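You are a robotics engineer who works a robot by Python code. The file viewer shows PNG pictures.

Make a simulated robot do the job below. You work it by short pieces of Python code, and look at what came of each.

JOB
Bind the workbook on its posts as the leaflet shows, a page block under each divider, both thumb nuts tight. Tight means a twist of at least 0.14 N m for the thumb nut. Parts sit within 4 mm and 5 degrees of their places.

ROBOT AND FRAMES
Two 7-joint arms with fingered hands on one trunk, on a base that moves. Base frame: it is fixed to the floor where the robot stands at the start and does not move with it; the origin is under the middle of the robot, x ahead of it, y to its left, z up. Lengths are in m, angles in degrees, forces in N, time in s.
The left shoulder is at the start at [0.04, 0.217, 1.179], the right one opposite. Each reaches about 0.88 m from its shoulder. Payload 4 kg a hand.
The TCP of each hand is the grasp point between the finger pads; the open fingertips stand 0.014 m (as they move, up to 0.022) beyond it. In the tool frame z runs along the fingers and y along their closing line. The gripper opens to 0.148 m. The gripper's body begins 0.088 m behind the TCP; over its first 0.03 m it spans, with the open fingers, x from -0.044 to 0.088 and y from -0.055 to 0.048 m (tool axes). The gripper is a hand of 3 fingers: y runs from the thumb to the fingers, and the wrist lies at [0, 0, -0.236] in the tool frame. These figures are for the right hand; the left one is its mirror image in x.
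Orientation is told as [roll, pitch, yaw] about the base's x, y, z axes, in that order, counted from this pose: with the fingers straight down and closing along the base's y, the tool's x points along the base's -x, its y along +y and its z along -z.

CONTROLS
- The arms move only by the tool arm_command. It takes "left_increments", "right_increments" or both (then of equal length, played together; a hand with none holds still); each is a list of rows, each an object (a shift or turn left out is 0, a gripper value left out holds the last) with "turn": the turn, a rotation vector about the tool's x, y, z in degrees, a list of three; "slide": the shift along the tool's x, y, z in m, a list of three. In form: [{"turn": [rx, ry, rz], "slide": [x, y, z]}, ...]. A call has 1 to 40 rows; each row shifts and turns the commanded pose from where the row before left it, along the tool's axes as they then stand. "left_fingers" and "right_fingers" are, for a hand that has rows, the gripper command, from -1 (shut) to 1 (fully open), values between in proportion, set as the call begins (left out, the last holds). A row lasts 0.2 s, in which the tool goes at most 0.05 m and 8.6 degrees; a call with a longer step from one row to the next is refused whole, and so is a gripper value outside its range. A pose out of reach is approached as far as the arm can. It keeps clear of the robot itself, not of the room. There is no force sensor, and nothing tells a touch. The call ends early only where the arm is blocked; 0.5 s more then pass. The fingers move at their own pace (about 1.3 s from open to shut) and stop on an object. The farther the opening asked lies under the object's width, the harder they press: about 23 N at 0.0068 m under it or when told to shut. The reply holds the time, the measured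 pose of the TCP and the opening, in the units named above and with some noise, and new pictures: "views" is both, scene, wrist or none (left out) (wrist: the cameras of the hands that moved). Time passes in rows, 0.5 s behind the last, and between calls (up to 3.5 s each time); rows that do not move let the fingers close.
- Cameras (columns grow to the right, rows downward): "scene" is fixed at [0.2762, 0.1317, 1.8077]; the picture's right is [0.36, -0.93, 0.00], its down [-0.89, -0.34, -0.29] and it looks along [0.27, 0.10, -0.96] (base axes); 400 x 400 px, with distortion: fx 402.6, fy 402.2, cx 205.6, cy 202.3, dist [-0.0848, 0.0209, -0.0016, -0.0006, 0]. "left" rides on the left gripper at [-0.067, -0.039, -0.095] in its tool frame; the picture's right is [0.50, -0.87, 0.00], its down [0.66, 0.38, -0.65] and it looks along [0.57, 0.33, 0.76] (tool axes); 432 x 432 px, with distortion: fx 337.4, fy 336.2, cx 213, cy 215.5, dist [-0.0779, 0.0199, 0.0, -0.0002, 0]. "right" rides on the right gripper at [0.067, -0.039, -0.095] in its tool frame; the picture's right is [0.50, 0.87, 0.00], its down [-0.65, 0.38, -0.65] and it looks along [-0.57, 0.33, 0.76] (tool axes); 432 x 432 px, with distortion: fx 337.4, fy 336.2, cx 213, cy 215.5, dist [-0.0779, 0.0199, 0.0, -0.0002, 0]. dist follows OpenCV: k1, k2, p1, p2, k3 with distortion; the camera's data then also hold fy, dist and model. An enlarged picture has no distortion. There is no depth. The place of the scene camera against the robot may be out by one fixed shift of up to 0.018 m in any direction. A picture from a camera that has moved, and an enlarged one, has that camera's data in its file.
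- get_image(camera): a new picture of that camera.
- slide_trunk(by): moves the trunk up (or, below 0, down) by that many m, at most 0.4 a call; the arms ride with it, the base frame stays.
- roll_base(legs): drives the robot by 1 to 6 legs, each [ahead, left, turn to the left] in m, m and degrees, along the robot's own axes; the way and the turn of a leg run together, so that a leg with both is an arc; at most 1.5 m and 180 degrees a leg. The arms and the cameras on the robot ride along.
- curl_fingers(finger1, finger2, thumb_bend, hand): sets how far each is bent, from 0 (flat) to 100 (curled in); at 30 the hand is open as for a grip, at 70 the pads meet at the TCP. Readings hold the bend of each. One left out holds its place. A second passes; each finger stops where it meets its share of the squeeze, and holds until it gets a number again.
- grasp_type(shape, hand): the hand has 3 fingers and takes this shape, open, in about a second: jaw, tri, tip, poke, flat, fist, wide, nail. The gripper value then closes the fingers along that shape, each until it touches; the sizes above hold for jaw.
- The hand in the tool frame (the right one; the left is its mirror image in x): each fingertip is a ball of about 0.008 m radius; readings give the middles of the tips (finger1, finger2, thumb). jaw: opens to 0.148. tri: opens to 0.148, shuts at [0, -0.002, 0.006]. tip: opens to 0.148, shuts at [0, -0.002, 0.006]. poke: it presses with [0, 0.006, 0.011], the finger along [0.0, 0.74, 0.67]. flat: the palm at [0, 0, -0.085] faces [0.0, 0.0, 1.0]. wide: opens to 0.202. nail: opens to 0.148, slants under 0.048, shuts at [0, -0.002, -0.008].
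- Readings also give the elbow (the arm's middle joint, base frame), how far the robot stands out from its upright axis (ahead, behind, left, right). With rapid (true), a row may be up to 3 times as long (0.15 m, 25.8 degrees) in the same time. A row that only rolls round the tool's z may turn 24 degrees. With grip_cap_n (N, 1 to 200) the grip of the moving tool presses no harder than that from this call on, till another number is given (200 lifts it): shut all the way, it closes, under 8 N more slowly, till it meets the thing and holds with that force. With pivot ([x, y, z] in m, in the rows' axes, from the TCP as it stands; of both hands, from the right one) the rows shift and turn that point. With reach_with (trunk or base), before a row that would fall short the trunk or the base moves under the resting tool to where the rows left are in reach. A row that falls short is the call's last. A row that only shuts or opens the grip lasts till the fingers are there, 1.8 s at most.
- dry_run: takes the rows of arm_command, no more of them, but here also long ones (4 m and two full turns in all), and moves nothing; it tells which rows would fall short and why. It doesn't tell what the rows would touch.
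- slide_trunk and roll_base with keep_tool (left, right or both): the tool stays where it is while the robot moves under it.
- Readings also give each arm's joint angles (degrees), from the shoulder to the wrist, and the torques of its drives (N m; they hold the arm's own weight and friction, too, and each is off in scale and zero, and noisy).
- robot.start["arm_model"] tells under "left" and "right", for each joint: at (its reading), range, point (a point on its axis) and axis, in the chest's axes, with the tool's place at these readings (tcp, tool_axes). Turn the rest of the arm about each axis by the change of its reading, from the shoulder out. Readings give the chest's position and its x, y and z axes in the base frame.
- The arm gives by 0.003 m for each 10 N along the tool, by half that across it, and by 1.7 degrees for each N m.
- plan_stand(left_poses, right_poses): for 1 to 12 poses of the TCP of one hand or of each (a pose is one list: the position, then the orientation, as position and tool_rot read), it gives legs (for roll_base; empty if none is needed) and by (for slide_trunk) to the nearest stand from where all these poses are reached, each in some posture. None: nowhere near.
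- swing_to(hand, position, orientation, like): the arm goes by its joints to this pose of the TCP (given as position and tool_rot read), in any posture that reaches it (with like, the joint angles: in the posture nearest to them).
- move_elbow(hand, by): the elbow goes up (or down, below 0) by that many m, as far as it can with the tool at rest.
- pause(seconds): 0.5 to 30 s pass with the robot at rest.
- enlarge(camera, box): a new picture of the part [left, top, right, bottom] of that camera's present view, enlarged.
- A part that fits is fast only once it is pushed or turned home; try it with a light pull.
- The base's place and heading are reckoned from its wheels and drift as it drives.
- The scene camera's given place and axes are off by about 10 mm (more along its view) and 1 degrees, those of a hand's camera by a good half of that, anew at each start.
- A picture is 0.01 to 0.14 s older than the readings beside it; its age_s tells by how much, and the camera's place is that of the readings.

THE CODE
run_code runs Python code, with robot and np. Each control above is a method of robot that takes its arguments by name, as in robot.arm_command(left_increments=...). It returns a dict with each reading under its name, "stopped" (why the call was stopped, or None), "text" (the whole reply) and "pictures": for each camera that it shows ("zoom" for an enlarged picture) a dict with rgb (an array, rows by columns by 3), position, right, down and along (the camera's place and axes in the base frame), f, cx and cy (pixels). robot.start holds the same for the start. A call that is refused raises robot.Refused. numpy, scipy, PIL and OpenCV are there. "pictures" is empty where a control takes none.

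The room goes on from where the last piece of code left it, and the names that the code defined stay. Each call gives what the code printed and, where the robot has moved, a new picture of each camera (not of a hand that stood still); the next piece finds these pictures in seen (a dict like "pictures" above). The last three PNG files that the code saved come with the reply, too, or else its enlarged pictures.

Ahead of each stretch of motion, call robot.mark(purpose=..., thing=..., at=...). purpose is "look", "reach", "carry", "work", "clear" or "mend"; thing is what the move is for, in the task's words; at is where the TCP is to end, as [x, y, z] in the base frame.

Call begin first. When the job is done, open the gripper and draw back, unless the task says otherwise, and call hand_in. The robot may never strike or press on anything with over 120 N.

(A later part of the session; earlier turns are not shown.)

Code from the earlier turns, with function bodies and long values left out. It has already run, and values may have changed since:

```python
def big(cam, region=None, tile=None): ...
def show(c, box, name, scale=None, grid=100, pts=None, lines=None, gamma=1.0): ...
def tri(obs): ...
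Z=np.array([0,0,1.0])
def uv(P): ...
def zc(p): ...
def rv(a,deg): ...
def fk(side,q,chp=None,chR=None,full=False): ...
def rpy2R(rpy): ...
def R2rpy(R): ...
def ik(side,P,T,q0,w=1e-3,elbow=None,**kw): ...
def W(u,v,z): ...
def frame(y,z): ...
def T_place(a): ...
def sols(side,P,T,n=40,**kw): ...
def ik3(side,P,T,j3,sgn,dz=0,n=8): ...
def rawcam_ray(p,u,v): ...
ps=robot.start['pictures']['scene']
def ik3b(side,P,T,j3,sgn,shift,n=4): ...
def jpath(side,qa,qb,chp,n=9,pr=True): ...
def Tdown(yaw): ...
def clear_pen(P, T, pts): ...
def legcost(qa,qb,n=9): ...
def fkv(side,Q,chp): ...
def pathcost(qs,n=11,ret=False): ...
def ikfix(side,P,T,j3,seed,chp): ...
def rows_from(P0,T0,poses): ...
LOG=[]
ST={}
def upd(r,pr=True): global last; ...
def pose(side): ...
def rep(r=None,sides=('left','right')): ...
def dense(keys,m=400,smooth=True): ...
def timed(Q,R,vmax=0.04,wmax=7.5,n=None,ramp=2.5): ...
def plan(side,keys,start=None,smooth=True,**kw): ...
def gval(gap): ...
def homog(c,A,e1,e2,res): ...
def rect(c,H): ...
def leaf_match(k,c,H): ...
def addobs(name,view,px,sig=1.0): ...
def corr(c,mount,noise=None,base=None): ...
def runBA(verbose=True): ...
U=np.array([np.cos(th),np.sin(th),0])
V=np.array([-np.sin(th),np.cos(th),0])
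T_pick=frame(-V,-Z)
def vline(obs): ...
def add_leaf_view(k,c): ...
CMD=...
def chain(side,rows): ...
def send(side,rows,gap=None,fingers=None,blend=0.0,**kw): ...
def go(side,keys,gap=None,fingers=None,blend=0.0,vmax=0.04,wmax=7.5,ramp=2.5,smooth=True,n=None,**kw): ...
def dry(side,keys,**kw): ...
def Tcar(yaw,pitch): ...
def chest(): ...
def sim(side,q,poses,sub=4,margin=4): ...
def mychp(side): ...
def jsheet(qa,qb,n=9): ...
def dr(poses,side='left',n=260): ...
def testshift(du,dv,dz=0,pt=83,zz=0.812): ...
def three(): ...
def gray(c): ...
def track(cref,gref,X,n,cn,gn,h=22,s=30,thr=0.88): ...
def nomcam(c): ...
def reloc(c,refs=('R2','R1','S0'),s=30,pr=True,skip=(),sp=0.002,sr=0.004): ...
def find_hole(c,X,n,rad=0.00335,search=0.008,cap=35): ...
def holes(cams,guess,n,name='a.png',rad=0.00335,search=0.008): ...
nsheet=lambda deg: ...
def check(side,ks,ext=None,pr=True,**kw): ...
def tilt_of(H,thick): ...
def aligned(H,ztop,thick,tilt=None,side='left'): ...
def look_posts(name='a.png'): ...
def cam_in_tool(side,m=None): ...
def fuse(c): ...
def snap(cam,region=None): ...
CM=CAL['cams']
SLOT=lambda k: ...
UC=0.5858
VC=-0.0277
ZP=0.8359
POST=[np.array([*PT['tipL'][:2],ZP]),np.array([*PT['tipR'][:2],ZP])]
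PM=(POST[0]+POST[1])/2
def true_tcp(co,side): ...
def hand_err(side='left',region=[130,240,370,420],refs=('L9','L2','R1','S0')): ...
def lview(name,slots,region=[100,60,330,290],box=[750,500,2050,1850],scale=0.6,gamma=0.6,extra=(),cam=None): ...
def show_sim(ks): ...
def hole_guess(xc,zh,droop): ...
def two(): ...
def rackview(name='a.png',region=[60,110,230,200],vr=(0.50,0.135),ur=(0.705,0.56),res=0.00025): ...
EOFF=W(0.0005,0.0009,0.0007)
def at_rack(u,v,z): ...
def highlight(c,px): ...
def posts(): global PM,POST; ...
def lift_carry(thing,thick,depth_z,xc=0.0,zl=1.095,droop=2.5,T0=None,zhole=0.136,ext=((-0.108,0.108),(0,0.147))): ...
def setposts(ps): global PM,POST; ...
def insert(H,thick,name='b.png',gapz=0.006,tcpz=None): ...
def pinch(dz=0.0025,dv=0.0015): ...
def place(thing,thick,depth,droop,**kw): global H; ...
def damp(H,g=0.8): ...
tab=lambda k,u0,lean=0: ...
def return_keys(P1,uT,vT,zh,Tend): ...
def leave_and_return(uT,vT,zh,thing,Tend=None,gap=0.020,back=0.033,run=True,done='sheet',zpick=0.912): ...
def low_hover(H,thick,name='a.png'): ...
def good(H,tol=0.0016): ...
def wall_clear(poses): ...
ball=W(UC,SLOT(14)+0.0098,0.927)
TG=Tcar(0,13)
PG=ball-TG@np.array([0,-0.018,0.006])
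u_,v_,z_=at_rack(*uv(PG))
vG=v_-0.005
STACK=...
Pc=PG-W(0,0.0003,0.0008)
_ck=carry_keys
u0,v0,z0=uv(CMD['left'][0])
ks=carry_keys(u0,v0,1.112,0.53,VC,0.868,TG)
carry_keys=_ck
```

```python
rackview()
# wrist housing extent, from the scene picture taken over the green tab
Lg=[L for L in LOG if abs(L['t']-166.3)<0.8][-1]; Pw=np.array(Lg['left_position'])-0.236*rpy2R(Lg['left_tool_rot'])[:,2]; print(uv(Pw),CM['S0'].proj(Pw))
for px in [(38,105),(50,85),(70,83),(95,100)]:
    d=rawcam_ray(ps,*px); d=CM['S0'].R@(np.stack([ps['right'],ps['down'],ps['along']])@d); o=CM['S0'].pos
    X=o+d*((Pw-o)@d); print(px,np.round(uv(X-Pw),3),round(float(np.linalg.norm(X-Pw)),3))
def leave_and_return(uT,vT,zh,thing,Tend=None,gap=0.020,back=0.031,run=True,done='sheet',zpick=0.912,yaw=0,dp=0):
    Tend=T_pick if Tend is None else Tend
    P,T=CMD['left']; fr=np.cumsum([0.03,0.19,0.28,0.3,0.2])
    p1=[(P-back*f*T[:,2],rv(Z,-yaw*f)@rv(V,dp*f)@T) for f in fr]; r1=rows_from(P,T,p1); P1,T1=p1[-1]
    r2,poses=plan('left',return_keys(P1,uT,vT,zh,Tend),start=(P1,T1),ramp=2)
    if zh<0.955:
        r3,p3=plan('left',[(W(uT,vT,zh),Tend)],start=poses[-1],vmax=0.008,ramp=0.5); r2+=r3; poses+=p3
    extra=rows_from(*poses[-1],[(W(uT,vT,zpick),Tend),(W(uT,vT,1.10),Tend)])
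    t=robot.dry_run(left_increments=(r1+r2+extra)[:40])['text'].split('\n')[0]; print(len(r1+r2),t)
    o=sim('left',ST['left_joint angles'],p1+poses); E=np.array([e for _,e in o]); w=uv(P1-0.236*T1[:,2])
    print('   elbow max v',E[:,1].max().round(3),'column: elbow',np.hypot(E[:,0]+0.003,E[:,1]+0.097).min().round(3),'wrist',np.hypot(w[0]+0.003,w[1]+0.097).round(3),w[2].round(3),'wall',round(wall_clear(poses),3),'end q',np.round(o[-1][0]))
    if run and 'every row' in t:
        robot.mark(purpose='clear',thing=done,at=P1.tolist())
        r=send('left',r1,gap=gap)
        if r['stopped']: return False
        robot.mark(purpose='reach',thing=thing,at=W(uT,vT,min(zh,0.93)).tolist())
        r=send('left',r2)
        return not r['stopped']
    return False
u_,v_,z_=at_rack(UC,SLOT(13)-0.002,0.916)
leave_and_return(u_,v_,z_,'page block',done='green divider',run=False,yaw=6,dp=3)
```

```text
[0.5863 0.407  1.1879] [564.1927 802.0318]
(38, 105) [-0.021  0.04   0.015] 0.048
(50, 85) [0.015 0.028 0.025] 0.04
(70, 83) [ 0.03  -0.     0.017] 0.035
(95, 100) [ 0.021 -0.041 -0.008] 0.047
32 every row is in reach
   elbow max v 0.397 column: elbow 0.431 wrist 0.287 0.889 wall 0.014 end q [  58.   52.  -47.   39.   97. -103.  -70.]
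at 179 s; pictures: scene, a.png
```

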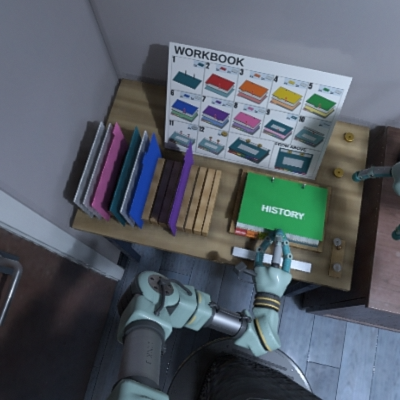

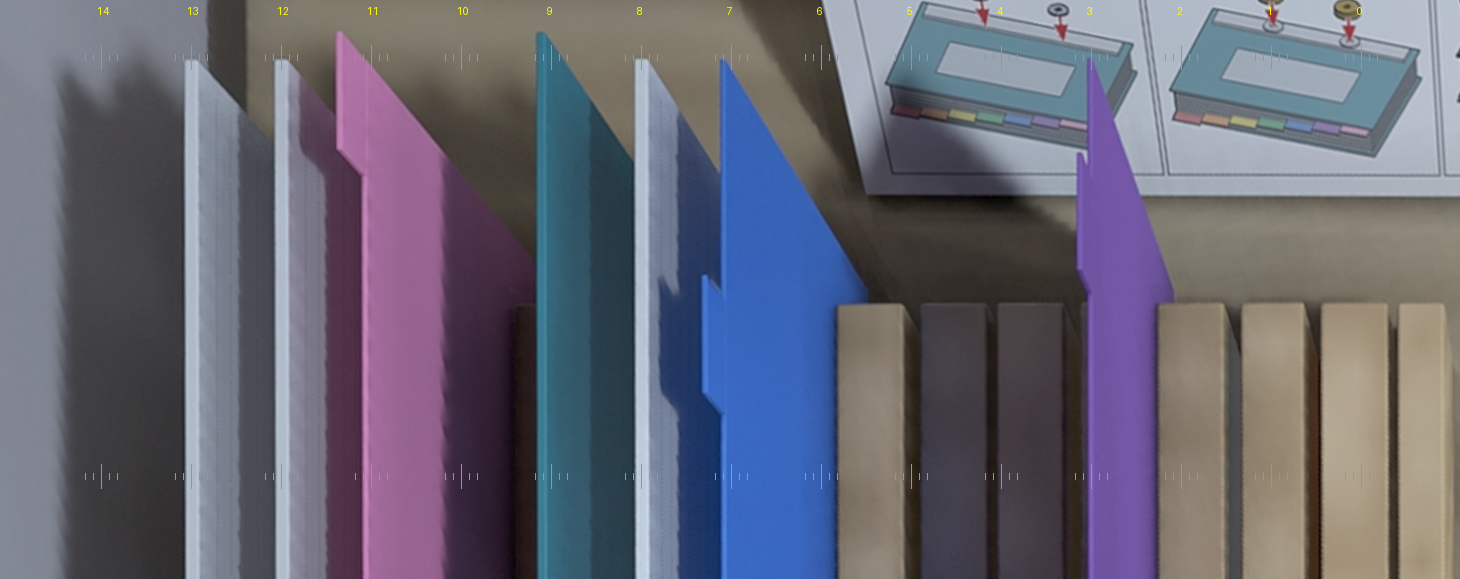

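```python
if leave_and_return(u_+0.001,v_+0.0007,z_,'page block',done='green divider',yaw=6,dp=3):
    STACK+=0.0016
    setposts(posts())
    l_=lview('a.png',[12,13]); look_posts('b.png')
```

```text
32 every row is in reach
   elbow max v 0.397 column: elbow 0.431 wrist 0.287 0.889 wall 0.013 end q [  59.   51.  -47.   38.   97. -103.  -70.]
t 181.1 n 5 left uvz [ 0.4952 -0.0269  0.8386] err mm [-0.8 -1.2  3. ] deg [ 0.13  0.22 -0.04] gap 0.0202 trunk 0.035
   q [42.2, 26.3, -112.3, 98.6, -5.9, -110.0, -26.5] elb [0.302 0.232 1.042] tq [11.18, 1.03, 3.16, 3.1, -0.92, -0.56, 0.03]
   tips [[-0.0158, 0.0094, 0.005], [0.0162, 0.0093, 0.0057], [-0.0003, -0.0171, 0.0057]] [64.0, 65.0, 64.0]
t 188.0 n 27 left uvz [0.5843 0.45   0.9187] err mm [-2.  -0.   3.4] deg [0.1  0.4  0.19] gap 0.0202 trunk 0.035
   q [58.9, 52.6, -50.1, 40.6, 99.3, -102.6, -68.3] elb [0.313 0.371 1.196] tq [15.17, 7.72, 3.81, 1.96, 0.0, -0.1, 0.01]
   tips [[-0.0158, 0.0094, 0.005], [0.0162, 0.0093, 0.0057], [-0.0003, -0.0171, 0.0057]] [64.0, 65.0, 64.0]
post shift mm [-0.74  0.21  0.  ] 255.0
post shift mm [-0.76  0.2   0.  ] 255.0
at 188 s; pictures: scene, left, a.png, b.png
```

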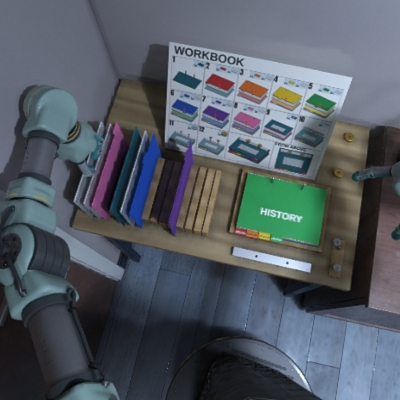

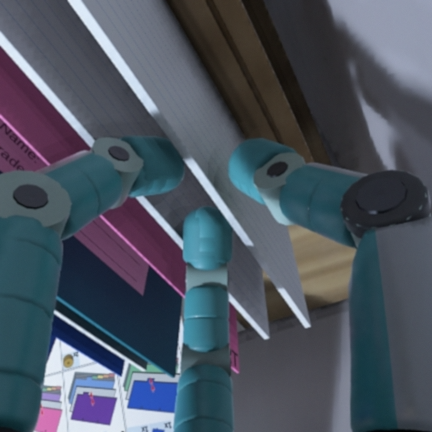

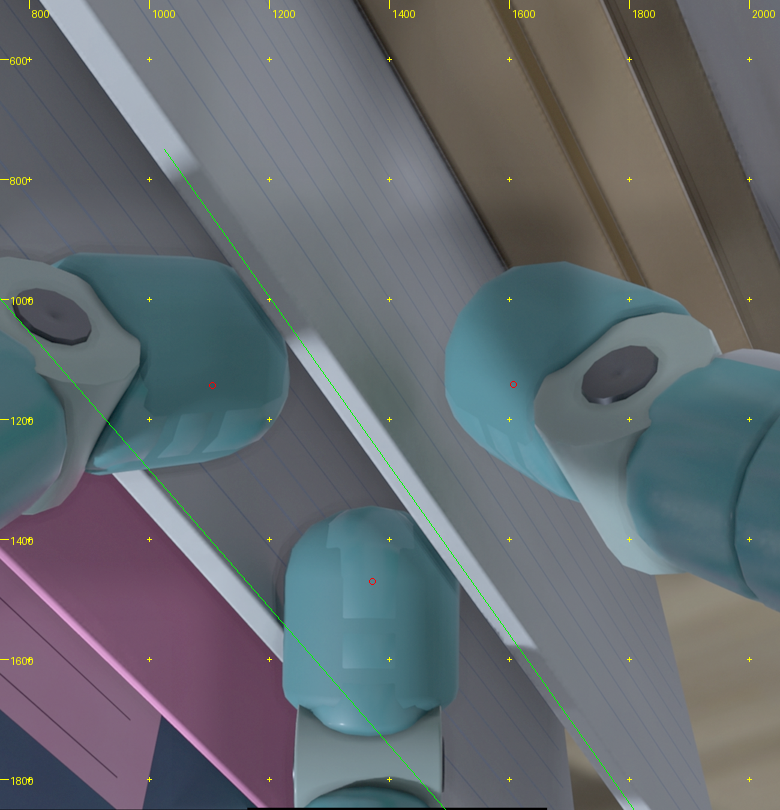

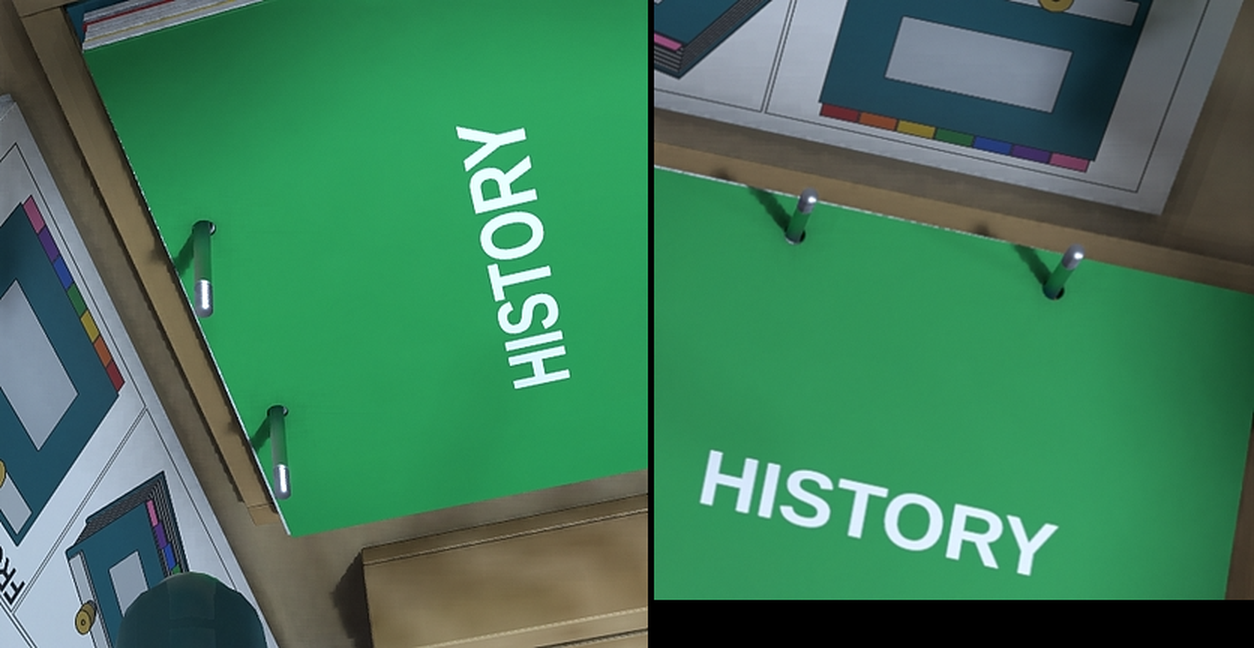

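```python
pinch(dz=0.004,dv=-0.0012)
u0,v0,z0=uv(CMD['left'][0]); ks=carry_keys(u0,v0,1.095,0.543,VC,0.868)
wc=wall_clear(plan('left',ks,start=CMD['left'])[1]); print('hand-wall',wc); show_sim(ks)
def low_hover(H,thick,name='a.png'):
    t=float(np.clip(tilt_of(H,thick),6.5,9)); k=aligned(H,ZP+0.0028+thick,thick,t)
    go('left',[(k[0]-V*0.0001+U*0.0002,k[1])],vmax=0.008,ramp=1)
    Sc,Rc_=two(); return holes([Sc,Rc_],[p+Z*(0.0028+thick) for p in POST],nsheet(t),name=name,search=0.004)
if wc>0.008: place('page block',0.0036,0.003,2.8,xc=0.001)
```

```text
t 189.3 n 3 left uvz [0.5859 0.4482 0.9146] err mm [-0.4 -0.6  3.3] deg [-0.    0.4   0.19] gap 0.0014 trunk 0.035
   q [58.8, 52.1, -50.1, 39.9, 98.9, -101.9, -68.9] elb [0.315 0.365 1.191] tq [15.21, 7.72, 3.26, 2.32, -0.04, -0.04, 0.04]
   tips [[-0.0062, 0.0041, 0.0066], [0.0056, 0.0041, 0.006], [-0.0003, -0.0101, 0.0064]] [70.0, 70.0, 69.0]
hand-wall 0.014200000000001767
     [  68   57  -51   49  109 -120  -55] [0.31 0.39 1.23] col 0.582
     [  74   60  -53   65  120 -135  -50] [0.31 0.4  1.26] col 0.587
     [  73   54  -57   91  124 -137  -46] [0.33 0.38 1.25] col 0.58
     [  72   41  -63  111  111 -138  -38] [0.38 0.31 1.22] col 0.557
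     [  60   32  -67  125   79 -140  -43] [0.38 0.26 1.14] col 0.518
     [  47   31  -96  114   10 -114  -42] [0.33 0.25 1.07] col 0.483
     [  41   23 -104   91   -9 -111  -28] [0.3  0.21 1.03] col 0.437
27 every row is in reach | {'rack': 0.016, 'wall': 0.076, 'leaf': 0.07, 'rhand': 0.055}
t 196.0 n 27 left uvz [ 0.5413 -0.0272  0.8687] err mm [-0.9  0.5  1. ] deg [-0.1   0.6   0.19] gap 0.0011 trunk 0.035
   q [39.1, 23.8, -101.4, 91.6, -11.5, -109.3, -30.2] elb [0.293 0.218 1.029] tq [13.38, 1.27, 3.63, 3.68, -1.15, -0.76, -0.02]
   tips [[-0.0048, 0.0052, 0.0039], [0.0052, 0.0051, 0.0047], [0.0005, -0.0091, 0.0061]] [71.0, 71.0, 69.0]
  hole [0.6734 0.0129 0.8524] res mm [0.05 0.05] score [0.91, 0.81]
  hole [ 0.6738 -0.0672  0.8542] res mm [0.05 0.05] score [0.89, 0.79]
  off post uvz mm [ 0.83  0.32 16.48]
  off post uvz mm [ 1.14  0.28 18.29]
tilt 7.887827069272138
t 197.0 n 3 left uvz [ 0.5401 -0.0271  0.8592] err mm [-1.3  0.8  2.5] deg [0.01 0.3  0.02] gap 0.0011 trunk 0.035
   q [39.7, 22.9, -103.8, 89.4, -10.8, -109.9, -29.0] elb [0.295 0.214 1.028] tq [13.2, -0.12, 3.52, 3.16, -1.06, -0.83, -0.12]
   tips [[-0.0048, 0.0052, 0.0039], [0.0052, 0.0051, 0.0047], [0.0005, -0.0091, 0.0061]] [71.0, 71.0, 69.0]
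  hole [0.6728 0.0113 0.8433] res mm [0.06 0.06] score [0.91, 0.84]
  hole [ 0.6725 -0.0689  0.8432] res mm [0.02 0.02] score [0.88, 0.82]
  off post uvz mm [ 0.21 -1.27  7.36]
  off post uvz mm [-0.17 -1.37  7.29]
end TCP [ 0.5422 -0.0272  0.8314] tilt 10.0 [-82.5  -1.2  96.9]
t 198.9 n 7 left uvz [ 0.5407 -0.0299  0.8335] err mm [-1.5 -2.7  2.1] deg [0.06 0.   0.19] gap 0.0012 trunk 0.035
   q [38.7, 21.4, -104.0, 85.2, -10.6, -106.9, -28.1] elb [0.293 0.202 1.021] tq [13.57, 1.45, 3.94, 2.78, -0.66, -0.51, -0.05]
   tips [[-0.0048, 0.0052, 0.0039], [0.0052, 0.0051, 0.0047], [-0.0008, -0.0075, 0.0055]] [71.0, 71.0, 69.0]
at 199 s; pictures: scene, left, a.png, b.png
```

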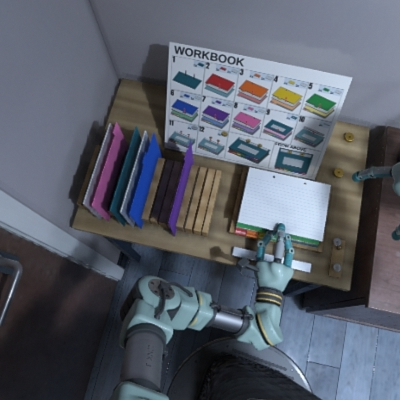

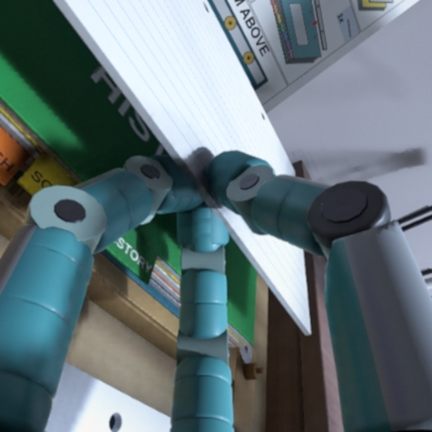

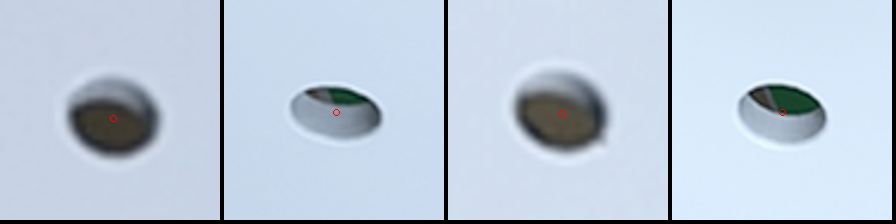

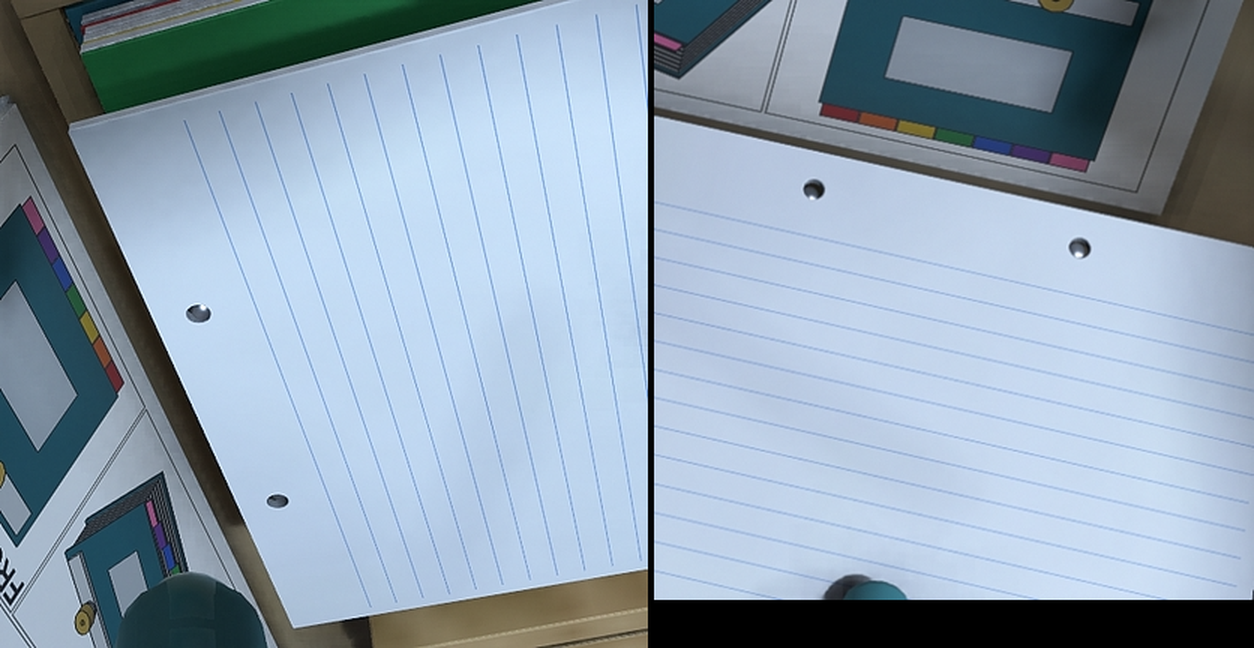

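```python
import inspect
Sc,Rc_=two()
H=holes([Sc,Rc_],POST,nsheet(-3),search=0.004)
print(H)
print(POST)
look_posts('a.png')
```

```text
  hole [0.6739 0.012  0.8366] res mm [0.04 0.04] score [0.89, 0.8]
  hole [ 0.6739 -0.068   0.835 ] res mm [0. 0.] score [0.87, 0.79]
  off post uvz mm [ 1.33 -0.51  0.69]
  off post uvz mm [ 1.19 -0.49 -0.87]
[array([0.6676, 0.093 , 0.8366]), array([0.6772, 0.0135, 0.835 ])]
[array([0.6662, 0.0934, 0.8359]), array([0.6759, 0.0139, 0.8359])]
at 199 s; pictures: a.png
```

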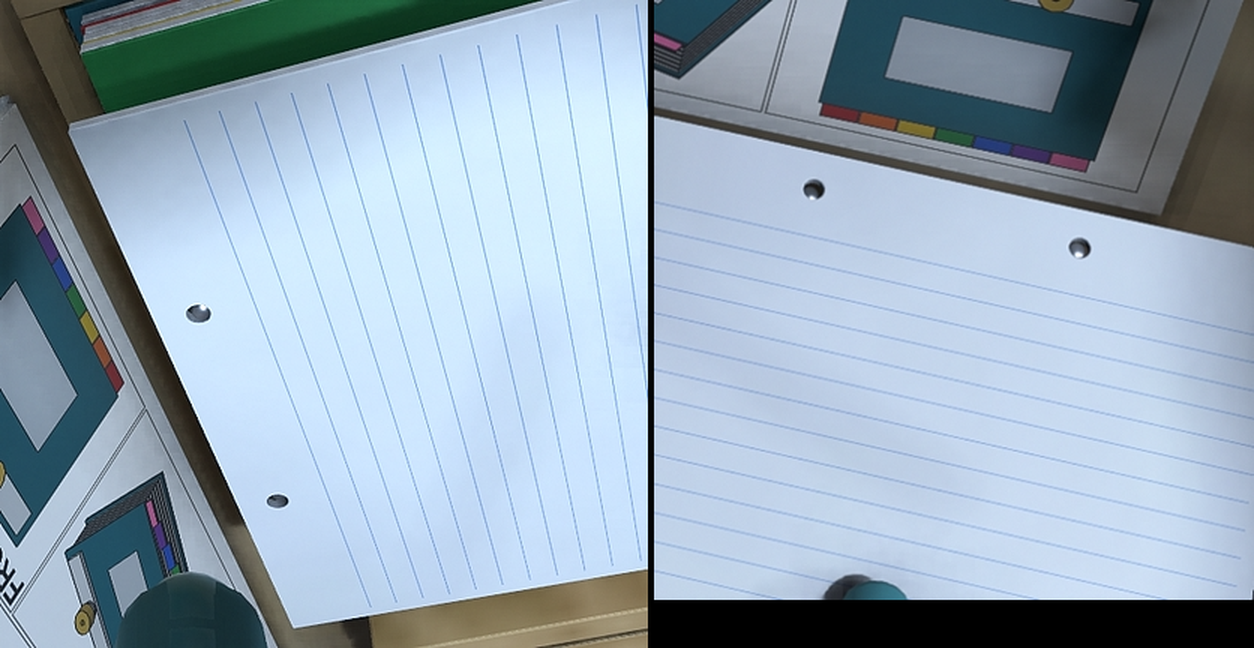

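```python
print(EOFF, uv(EOFF), uv(CMD['left'][0]), R2rpy(CMD['left'][1]))
print(ST)
```

```text
[0.0004 0.001  0.0007] [0.0005 0.0009 0.0007] [ 0.5422 -0.0272  0.8314] [-82.5008  -1.2434  96.9057]
{'stopped': None, 't': 198.9, 'left_position': [0.5404, 0.0354, 0.8335], 'left_tool_rot': [-82.5, -1.3, 97.1], 'left_finger_gap': 0.0012, 'left_shape': 'jaw', 'left_bend': [71.0, 71.0, 69.0], 'left_fingertips': [[-0.0048, 0.0052, 0.0039], [0.0052, 0.0051, 0.0047], [-0.0008, -0.0075, 0.0055]], 'left_joint angles': [38.7, 21.4, -104.0, 85.2, -10.6, -106.9, -28.1], 'left_joint torques': [13.57, 1.45, 3.94, 2.78, -0.66, -0.51, -0.05], 'left_elbow': [0.2667, 0.2357, 1.0214], 'right_position': [0.6485, -0.1526, 0.9914], 'right_tool_rot': [0.0, -0.1, 49.0], 'right_finger_gap': 0.148, 'right_shape': 'jaw', 'right_bend': [30.0, 30.0, 30.0], 'right_fingertips': [[0.0705, 0.0411, 0.0064], [-0.0713, 0.0413, 0.0063], [0.0, -0.0822, 0.0064]], 'right_joint angles': [87.7, 5.2, -102.6, 46.0, -111.0, 94.4, 53.0], 'right_joint torques': [22.92, -1.45, 4.59, 0.16, -0.23, -0.23, -0.09], 'right_elbow': [0.4152, -0.3096, 1.2794], 'trunk travel left (down, up)': [-0.471, 0.035], 'robot x, y, heading': [0.0126, -0.0859, -0.0], 'stands out': [0.713, 0.276, 0.396, 0.296], 'chest position': [0.0157, -0.0866, 1.2998], 'chest axes': [[1.0, -0.0019, -0.0043], [0.0019, 1.0, -0.0004], [0.0043, 0.0004, 1.0]], 'arm_model': {'left': {'at': [96.45, 14.34, 65.26, 136.1, 24.04, 126.41, 71.39], 'range': [[-66.0, 170.0], [-23.0, 147.0], [-147.0, 147.0], [2.0, 144.0], [-164.0, 164.0], [-164.0, 164.0], [-172.0, 172.0]], 'point': [[0.0351, 0.1448, 0.0012], [0.0351, 0.2149, 0.0013], [0.1405, 0.2421, 0.0137], [0.3784, 0.3318, 0.0544], [0.3141, 0.3943, 0.082], [0.1475, 0.4758, 0.1178], [0.1479, 0.4759, 0.0628]], 'axis':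 [[0.0, -1.0, -0.0014], [-0.1165, -0.0014, 0.9932], [-0.9622, -0.2475, -0.1132], [-0.0029, -0.4067, 0.9136], [0.8821, -0.4314, -0.1893], [0.2727, -0.8215, 0.5008], [-0.0073, -0.0016, 1.0]], 'slides': [False, False, False, False, False, False, False], 'tcp': [0.1492, 0.4762, -0.1179], 'tool_axes': [[-1.0, 0.0, -0.0073], [0.0, 1.0, 0.0016], [0.0073, 0.0016, -1.0]]}, 'right': {'at': [97.99, 10.11, -84.44, 110.37, -118.27, 114.76, 153.01], 'range': [[-66.0, 170.0], [-23.0, 147.0], [-147.0, 147.0], [2.0, 144.0], [-164.0, 164.0], [-164.0, 164.0], [-172.0, 172.0]], 'point': [[0.0351, -0.148, 0.0008], [0.0351, -0.2182, 0.0007], [0.1419, -0.2374, 0.0161], [0.3957, -0.2529, 0.0557], [0.408, -0.1605, 0.0668], [0.372, 0.0245, 0.0792], [0.3723, 0.0247, 0.0242]], 'axis': [[0.0, -1.0, -0.0014], [0.1431, 0.0014, -0.9897], [0.9743, -0.1757, 0.1407], [-0.1593, -0.0968, 0.9825], [-0.1902, 0.9796, 0.0656], [-0.7686, 0.3951, -0.5031], [0.0053, 0.0028, -1.0]], 'slides': [False, False, False, False, False, False, False], 'tcp': [0.3733, 0.0252, -0.1565], 'tool_axes': [[-1.0, 0.0009, -0.0053], [0.0009, 1.0, 0.0028], [0.0053, 0.0028, -1.0]]}}, "left joints allow a turn about the tool's z of": [180.0, -230.0], "right joints allow a turn about the tool's z of": [120.0, -240.0], 'stopped in row 12 (right hand)': 'the arm was blocked; the commanded pose is now the measured one'}
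at 199 s; pictures: none, as the robot has not moved
```

```python
P,T=CMD['left']
robot.mark(purpose='mend',thing='page block',at=(P-U*0.003).tolist())
send('left',rows_from(P,T,[(P-U*0.0015,T),(P-U*0.003,T),(P-U*0.003,T)]))
look_posts('b.png')
```

```text
t 200.1 n 3 left uvz [ 0.5409 -0.0267  0.8319] err mm [1.7 0.5 0.5] deg [0.06 0.3  0.3 ] gap 0.0011 trunk 0.035
   q [38.6, 21.6, -103.9, 85.4, -10.5, -106.9, -28.2] elb [0.291 0.201 1.02 ] tq [12.14, 1.04, 3.37, 3.93, -0.91, -0.78, -0.01]
   tips [[-0.0048, 0.0052, 0.0039], [0.0052, 0.0051, 0.0047], [0.0002, -0.0086, 0.0057]] [71.0, 71.0, 69.0]
at 200 s; pictures: scene, b.png
```

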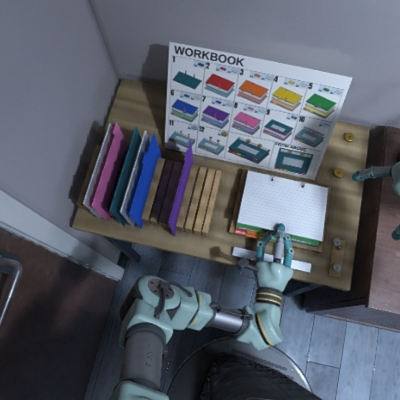

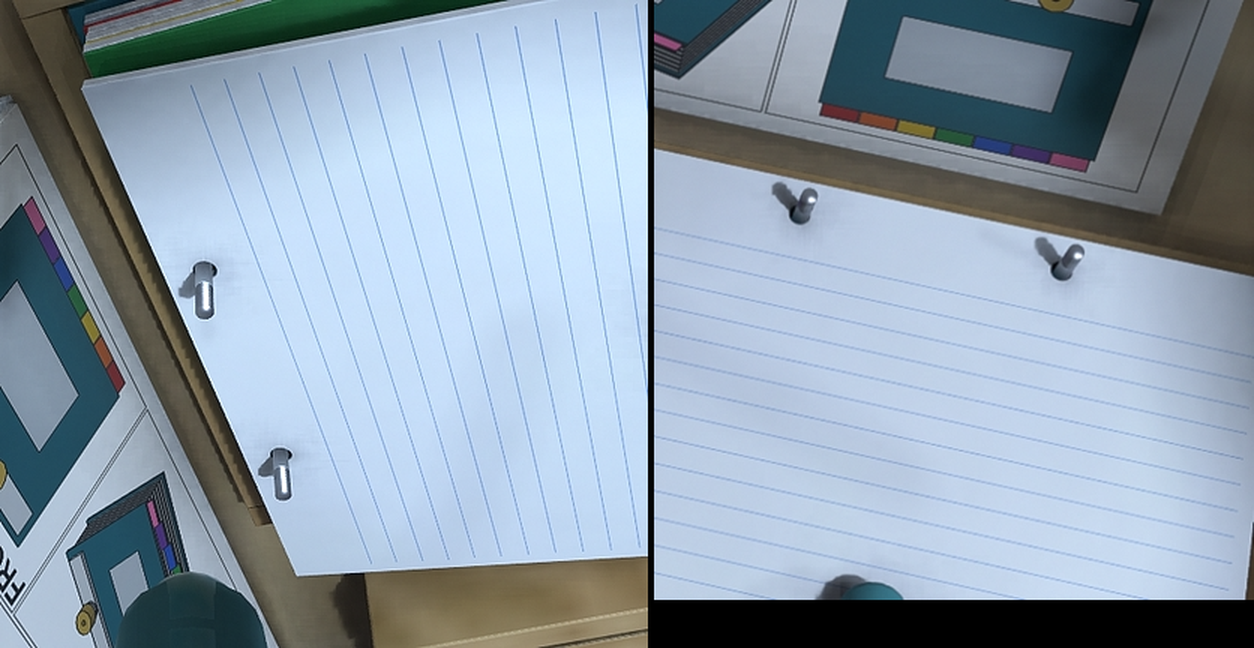

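```python
rackview('a.png')
print(R2rpy(T_pick), uv(T_pick[:,0]),uv(T_pick[:,1]))
for l in LOG[-40:]:
    if 'left_position' in l: print(l['t'],np.round(uv(np.array(l['left_position'])),4),l['left_tool_rot'],l['left_finger_gap'])
```

```text
[   0.        0.     -173.0911] [ 1.  0. -0.] [-0. -1.  0.]
83.0 [ 0.5425 -0.0282  0.8218] [-80.0, 0.3, 96.1] 0.0031
84.5 [ 0.5093 -0.0283  0.8283] [-80.1, 0.3, 96.0] 0.019
91.1 [0.583  0.1525 0.91  ] [0.1, 0.0, -173.3] 0.019
92.1 [0.5844 0.1552 0.9132] [0.1, -0.1, -173.3] 0.0011
98.8 [ 0.5444 -0.0283  0.8657] [-84.9, 0.3, 97.1] 0.0008
99.9 [ 0.5429 -0.0248  0.854 ] [-84.7, -1.8, 95.9] 0.0008
101.8 [ 0.5449 -0.0248  0.8224] [-79.8, -1.6, 95.1] 0.0008
103.2 [ 0.5143 -0.0251  0.8299] [-79.8, -1.7, 95.1] 0.0195
109.5 [0.5843 0.1973 0.9157] [0.1, -0.2, -173.3] 0.0196
110.7 [0.5844 0.2006 0.9141] [0.1, -0.2, -173.2] 0.0041
117.4 [ 0.5424 -0.0291  0.8681] [-84.9, 0.2, 96.9] 0.0039
118.4 [ 0.5398 -0.025   0.8578] [-84.7, -0.4, 96.9] 0.0039
120.5 [ 0.544  -0.0268  0.824 ] [-82.6, -0.3, 96.4] 0.0039
121.9 [ 0.5097 -0.0269  0.8269] [-82.4, -0.2, 96.5] 0.0191
128.1 [0.5578 0.2662 0.9293] [0.2, -0.3, -173.1] 0.019
129.3 [0.5575 0.2703 0.928 ] [0.2, -0.4, -173.1] 0.0
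136.1 [ 0.5234 -0.0024  0.8666] [-84.9, 0.1, 96.9] 0.0
137.0 [0.527  0.0011 0.861 ] [-84.9, 1.3, 96.0] 0.0
139.0 [ 0.5267 -0.0004  0.8255] [-83.2, 1.9, 95.6] 0.0
140.6 [0.4944 0.0019 0.8305] [-83.4, 1.8, 95.4] 0.0198
147.2 [0.5814 0.2851 0.9167] [-0.3, 0.0, -173.3] 0.0195
148.3 [0.5819 0.2911 0.9128] [-0.3, -0.1, -173.3] 0.0041
155.0 [ 0.5417 -0.0251  0.87  ] [-84.9, 0.0, 96.9] 0.0028
155.9 [ 0.5419 -0.0255  0.8571] [-84.9, 0.9, 96.1] 0.0028
158.0 [ 0.5421 -0.0266  0.8265] [-81.8, 0.7, 96.1] 0.0028
159.4 [ 0.5082 -0.0247  0.8319] [-81.8, 0.7, 96.1] 0.0216
165.3 [0.5851 0.4593 0.9578] [-12.8, -0.3, -173.0] 0.0216
166.1 [0.585  0.4593 0.9578] [-12.8, -0.3, -173.0] 0.0105
167.8 [0.5838 0.4643 0.929 ] [-12.7, -0.3, -173.0] 0.0105
169.1 [0.5849 0.4682 0.9282] [-12.5, -0.3, -172.9] 0.0014
175.8 [ 0.5294 -0.0275  0.8681] [-84.8, -0.1, 97.0] 0.002
177.0 [ 0.5246 -0.0273  0.8555] [-82.8, 0.1, 97.3] 0.002
178.7 [ 0.5267 -0.0255  0.8306] [-79.8, 0.2, 96.9] 0.002
181.1 [ 0.4952 -0.0269  0.8386] [-76.8, 0.1, 90.9] 0.0202
188.0 [0.5843 0.45   0.9187] [-0.1, -0.4, -172.9] 0.0202
189.3 [0.5859 0.4482 0.9146] [0.0, -0.4, -172.9] 0.0014
196.0 [ 0.5413 -0.0272  0.8687] [-84.4, 0.1, 97.1] 0.0011
197.0 [ 0.5401 -0.0271  0.8592] [-84.7, -1.3, 96.7] 0.0011
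198.9 [ 0.5407 -0.0299  0.8335] [-82.5, -1.3, 97.1] 0.0012
200.1 [ 0.5409 -0.0267  0.8319] [-82.2, -1.3, 97.2] 0.0011
at 200 s; pictures: a.png
```

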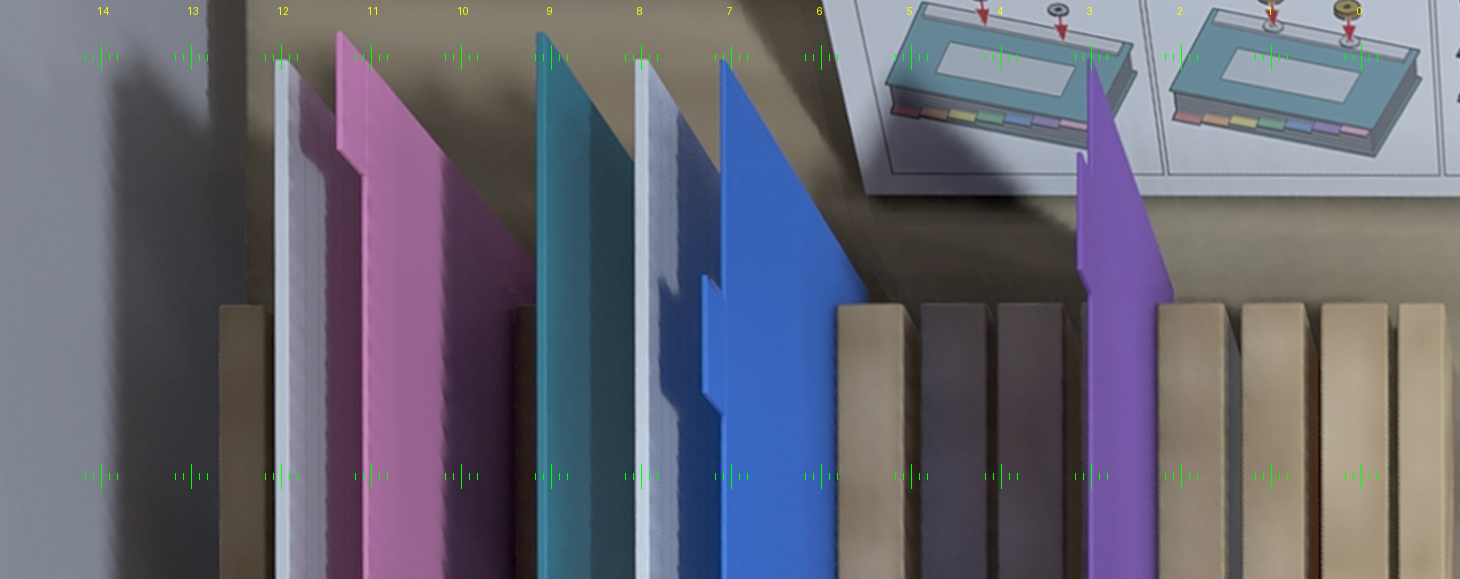

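```python
u_,v_,z_=at_rack(0.614,SLOT(7)-0.0042,0.9285)
if leave_and_return(u_,v_,z_,'blue divider',done='page block',zpick=0.9285):
    STACK+=0.0036; setposts(posts()); lview('a.png',[7,8],extra=[tab(7,0.601,0.0022)]); look_posts('b.png')
print(STACK)
```

```text
30 every row is in reach
   elbow max v 0.347 column: elbow 0.419 wrist 0.286 0.866 wall 0.151 end q [  55.   45.  -43.   59.   97. -116.  -41.]
t 202.4 n 5 left uvz [ 0.5081 -0.027   0.8363] err mm [-0.3  0.3  0.9] deg [0.16 0.3  0.3 ] gap 0.02 trunk 0.035
   q [35.2, 22.6, -102.6, 90.1, -11.5, -111.5, -29.1] elb [0.275 0.21  1.015] tq [10.51, 1.12, 3.52, 3.72, -0.92, -0.72, -0.05]
   tips [[-0.0146, 0.0098, 0.0054], [0.0143, 0.0104, 0.006], [0.0005, -0.0185, 0.0062]] [65.0, 65.0, 64.0]
t 208.5 n 25 left uvz [0.6125 0.3123 0.9295] err mm [-1.   0.2  1.7] deg [ 0.1   0.3  -0.01] gap 0.0201 trunk 0.035
   q [55.5, 45.4, -44.2, 59.9, 98.1, -115.2, -41.0] elb [0.329 0.337 1.167] tq [18.0, 5.93, 4.38, 3.2, 0.03, -0.1, 0.04]
   tips [[-0.0146, 0.0098, 0.0054], [0.0155, 0.0086, 0.006], [0.0005, -0.0185, 0.0062]] [65.0, 65.0, 64.0]
post shift mm [-0.53  0.3   0.  ] 255.0
post shift mm [-0.53  0.25  0.  ] 255.0
0.8062000000000005
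at 209 s; pictures: scene, left, a.png, b.png
```

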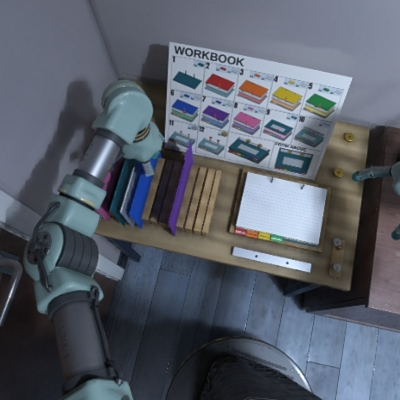

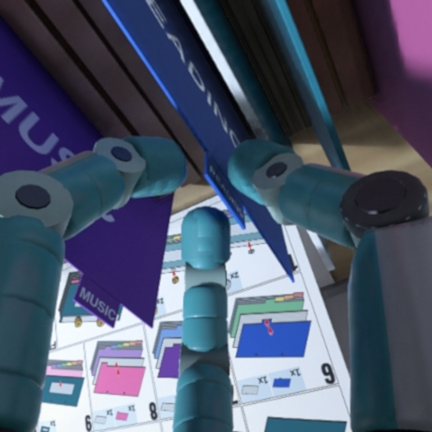

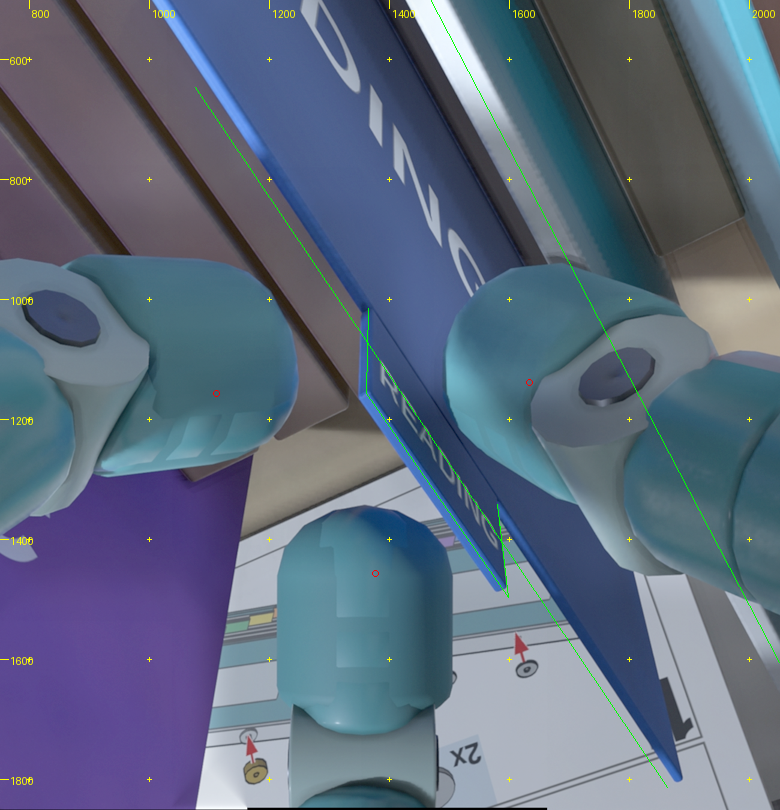

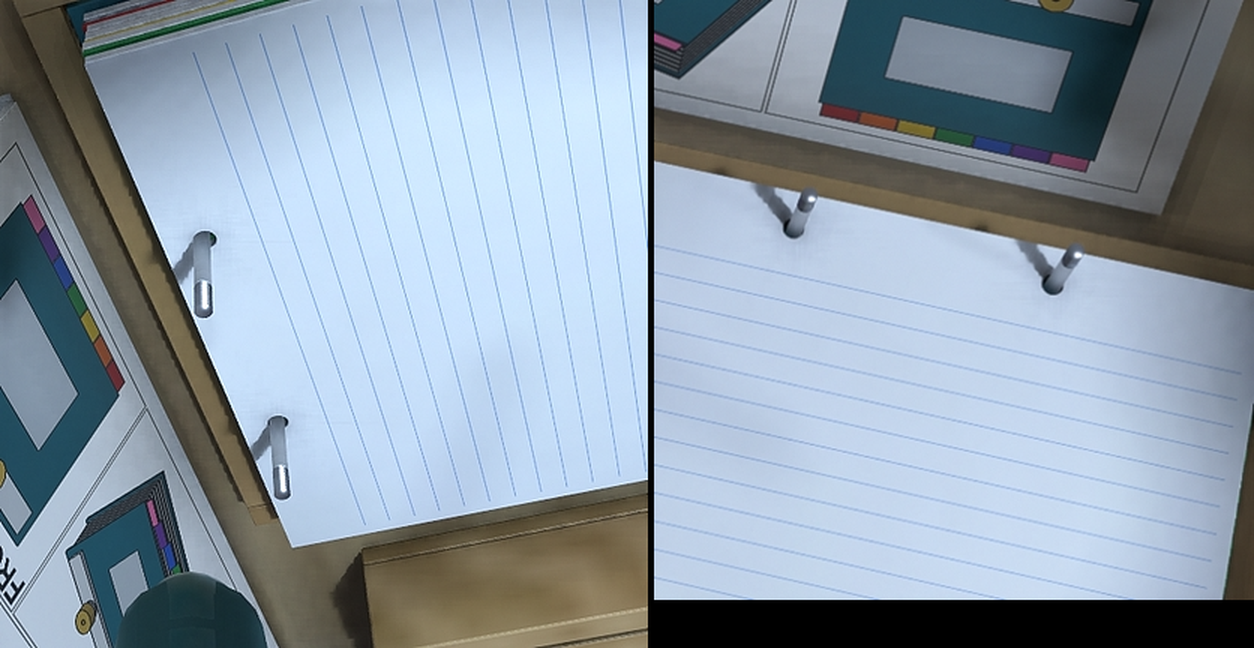

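```python
def setposts(ps):
    global POST,PM
    POST=ps; PM=(POST[0]+POST[1])/2-U*0.0005
setposts(POST)
pinch(0.0005,0.003)
place('blue divider',0.0016,-0.0120,1.7,xc=UC-0.614,zl=1.11,ext=((-0.137,0.08),(0,0.163)))
```

```text
t 209.7 n 3 left uvz [0.6132 0.3146 0.9296] err mm [-0.3 -0.5  2.3] deg [ 0.1   0.3  -0.01] gap 0.0011 trunk 0.035
   q [55.5, 45.6, -44.1, 59.8, 98.1, -115.2, -41.3] elb [0.327 0.338 1.167] tq [16.72, 6.14, 4.47, 2.77, -0.13, 0.05, -0.04]
   tips [[-0.0053, 0.0039, 0.0046], [0.0055, 0.0038, 0.006], [0.0001, -0.0092, 0.0062]] [71.0, 71.0, 69.0]
27 every row is in reach | {'rack': 0.015, 'wall': 0.202, 'leaf': 0.025, 'rhand': 0.054}
t 216.3 n 27 left uvz [ 0.526  -0.0543  0.869 ] err mm [-0.9  2.6  2.1] deg [-0.1   0.3  -0.11] gap 0.0017 trunk 0.035
   q [44.1, 18.3, -111.3, 90.7, 0.4, -120.7, -20.5] elb [0.314 0.181 1.037] tq [13.33, 0.06, 3.46, 2.83, -0.94, -0.72, -0.04]
   tips [[-0.0053, 0.0039, 0.0046], [0.0053, 0.0038, 0.0047], [-0.0004, -0.0081, 0.004]] [71.0, 71.0, 69.0]
  hole [0.6742 0.009  0.853 ] res mm [0.04 0.04] score [0.81, 0.7]
  hole [ 0.6729 -0.0711  0.8542] res mm [0.1 0.1] score [0.79, 0.67]
  off post uvz mm [ 1.41 -3.67 17.09]
  off post uvz mm [-0.03 -3.61 18.27]
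tilt 6.145998196128472
t 217.2 n 3 left uvz [ 0.5271 -0.0558  0.8556] err mm [0.6 0.4 1.4] deg [0.04 0.35 0.07] gap 0.0017 trunk 0.035
   q [42.9, 17.0, -111.1, 87.4, 0.5, -120.1, -20.3] elb [0.308 0.173 1.033] tq [12.5, -0.93, 3.9, 2.85, -0.82, -0.89, -0.11]
   tips [[-0.0053, 0.0039, 0.0046], [0.0053, 0.0038, 0.0047], [-0.0004, -0.0081, 0.004]] [71.0, 71.0, 69.0]
  hole [0.6729 0.0116 0.8395] res mm [0.02 0.02] score [0.8, 0.73]
  hole [ 0.6729 -0.0684  0.8394] res mm [0.06 0.06] score [0.77, 0.7]
  off post uvz mm [ 0.14 -0.99  3.57]
  off post uvz mm [-0.01 -0.96  3.48]
end TCP [ 0.527  -0.0555  0.8353] tilt 9.5 [-82.   -0.8  98. ]
t 218.9 n 6 left uvz [ 0.5261 -0.056   0.837 ] err mm [-0.9 -0.5  1.7] deg [0.06 0.3  0.  ] gap 0.0017 trunk 0.035
   q [42.6, 16.4, -111.5, 85.3, 1.2, -117.0, -20.5] elb [0.312 0.168 1.03 ] tq [12.92, -0.36, 3.15, 3.13, -0.81, -0.61, -0.06]
   tips [[-0.0053, 0.0039, 0.0046], [0.0053, 0.0038, 0.0047], [-0.0004, -0.0081, 0.004]] [71.0, 71.0, 69.0]
at 219 s; pictures: scene, left, a.png, b.png
```

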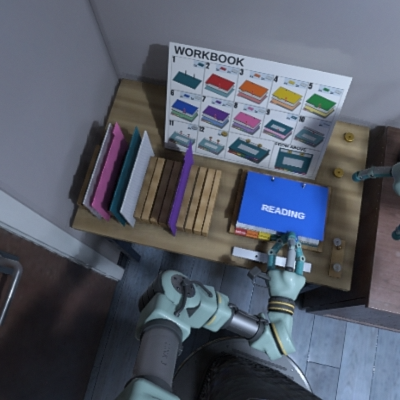

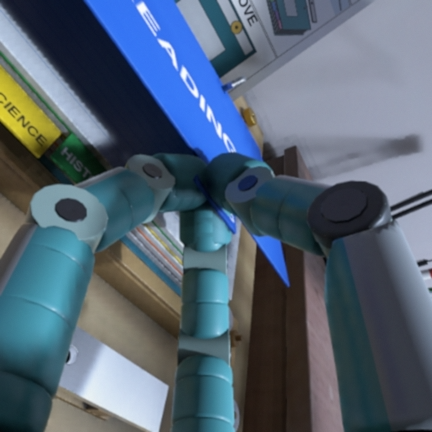

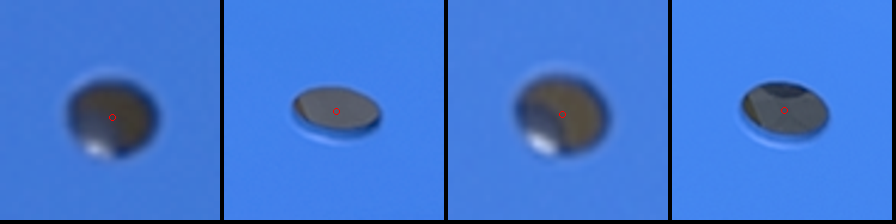

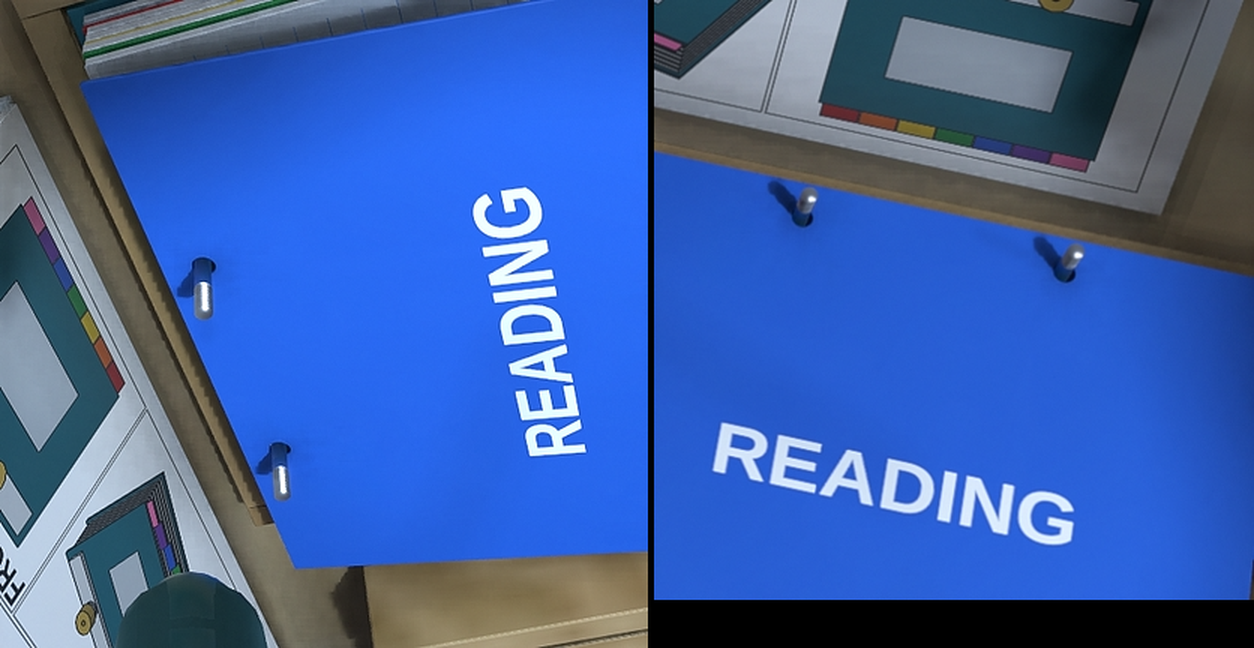

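```python
u_,v_,z_=at_rack(UC,SLOT(12)-0.0012,0.916)
for y,dp in ((6,3),(12,4),(14,6)):
    leave_and_return(u_,v_,z_,'page block',done='blue divider',yaw=y,dp=dp,run=False)
rackview('a.png')
```

```text
32 every row is in reach
   elbow max v 0.393 column: elbow 0.412 wrist 0.275 0.885 wall 0.035 end q [  57.   52.  -49.   45.   99. -103.  -64.]
32 every row is in reach
   elbow max v 0.394 column: elbow 0.413 wrist 0.285 0.889 wall 0.035 end q [  57.   53.  -50.   45.  100. -103.  -64.]
32 every row is in reach
   elbow max v 0.394 column: elbow 0.413 wrist 0.291 0.897 wall 0.035 end q [  57.   53.  -51.   45.  100. -103.  -64.]
at 219 s; pictures: scene, a.png
```

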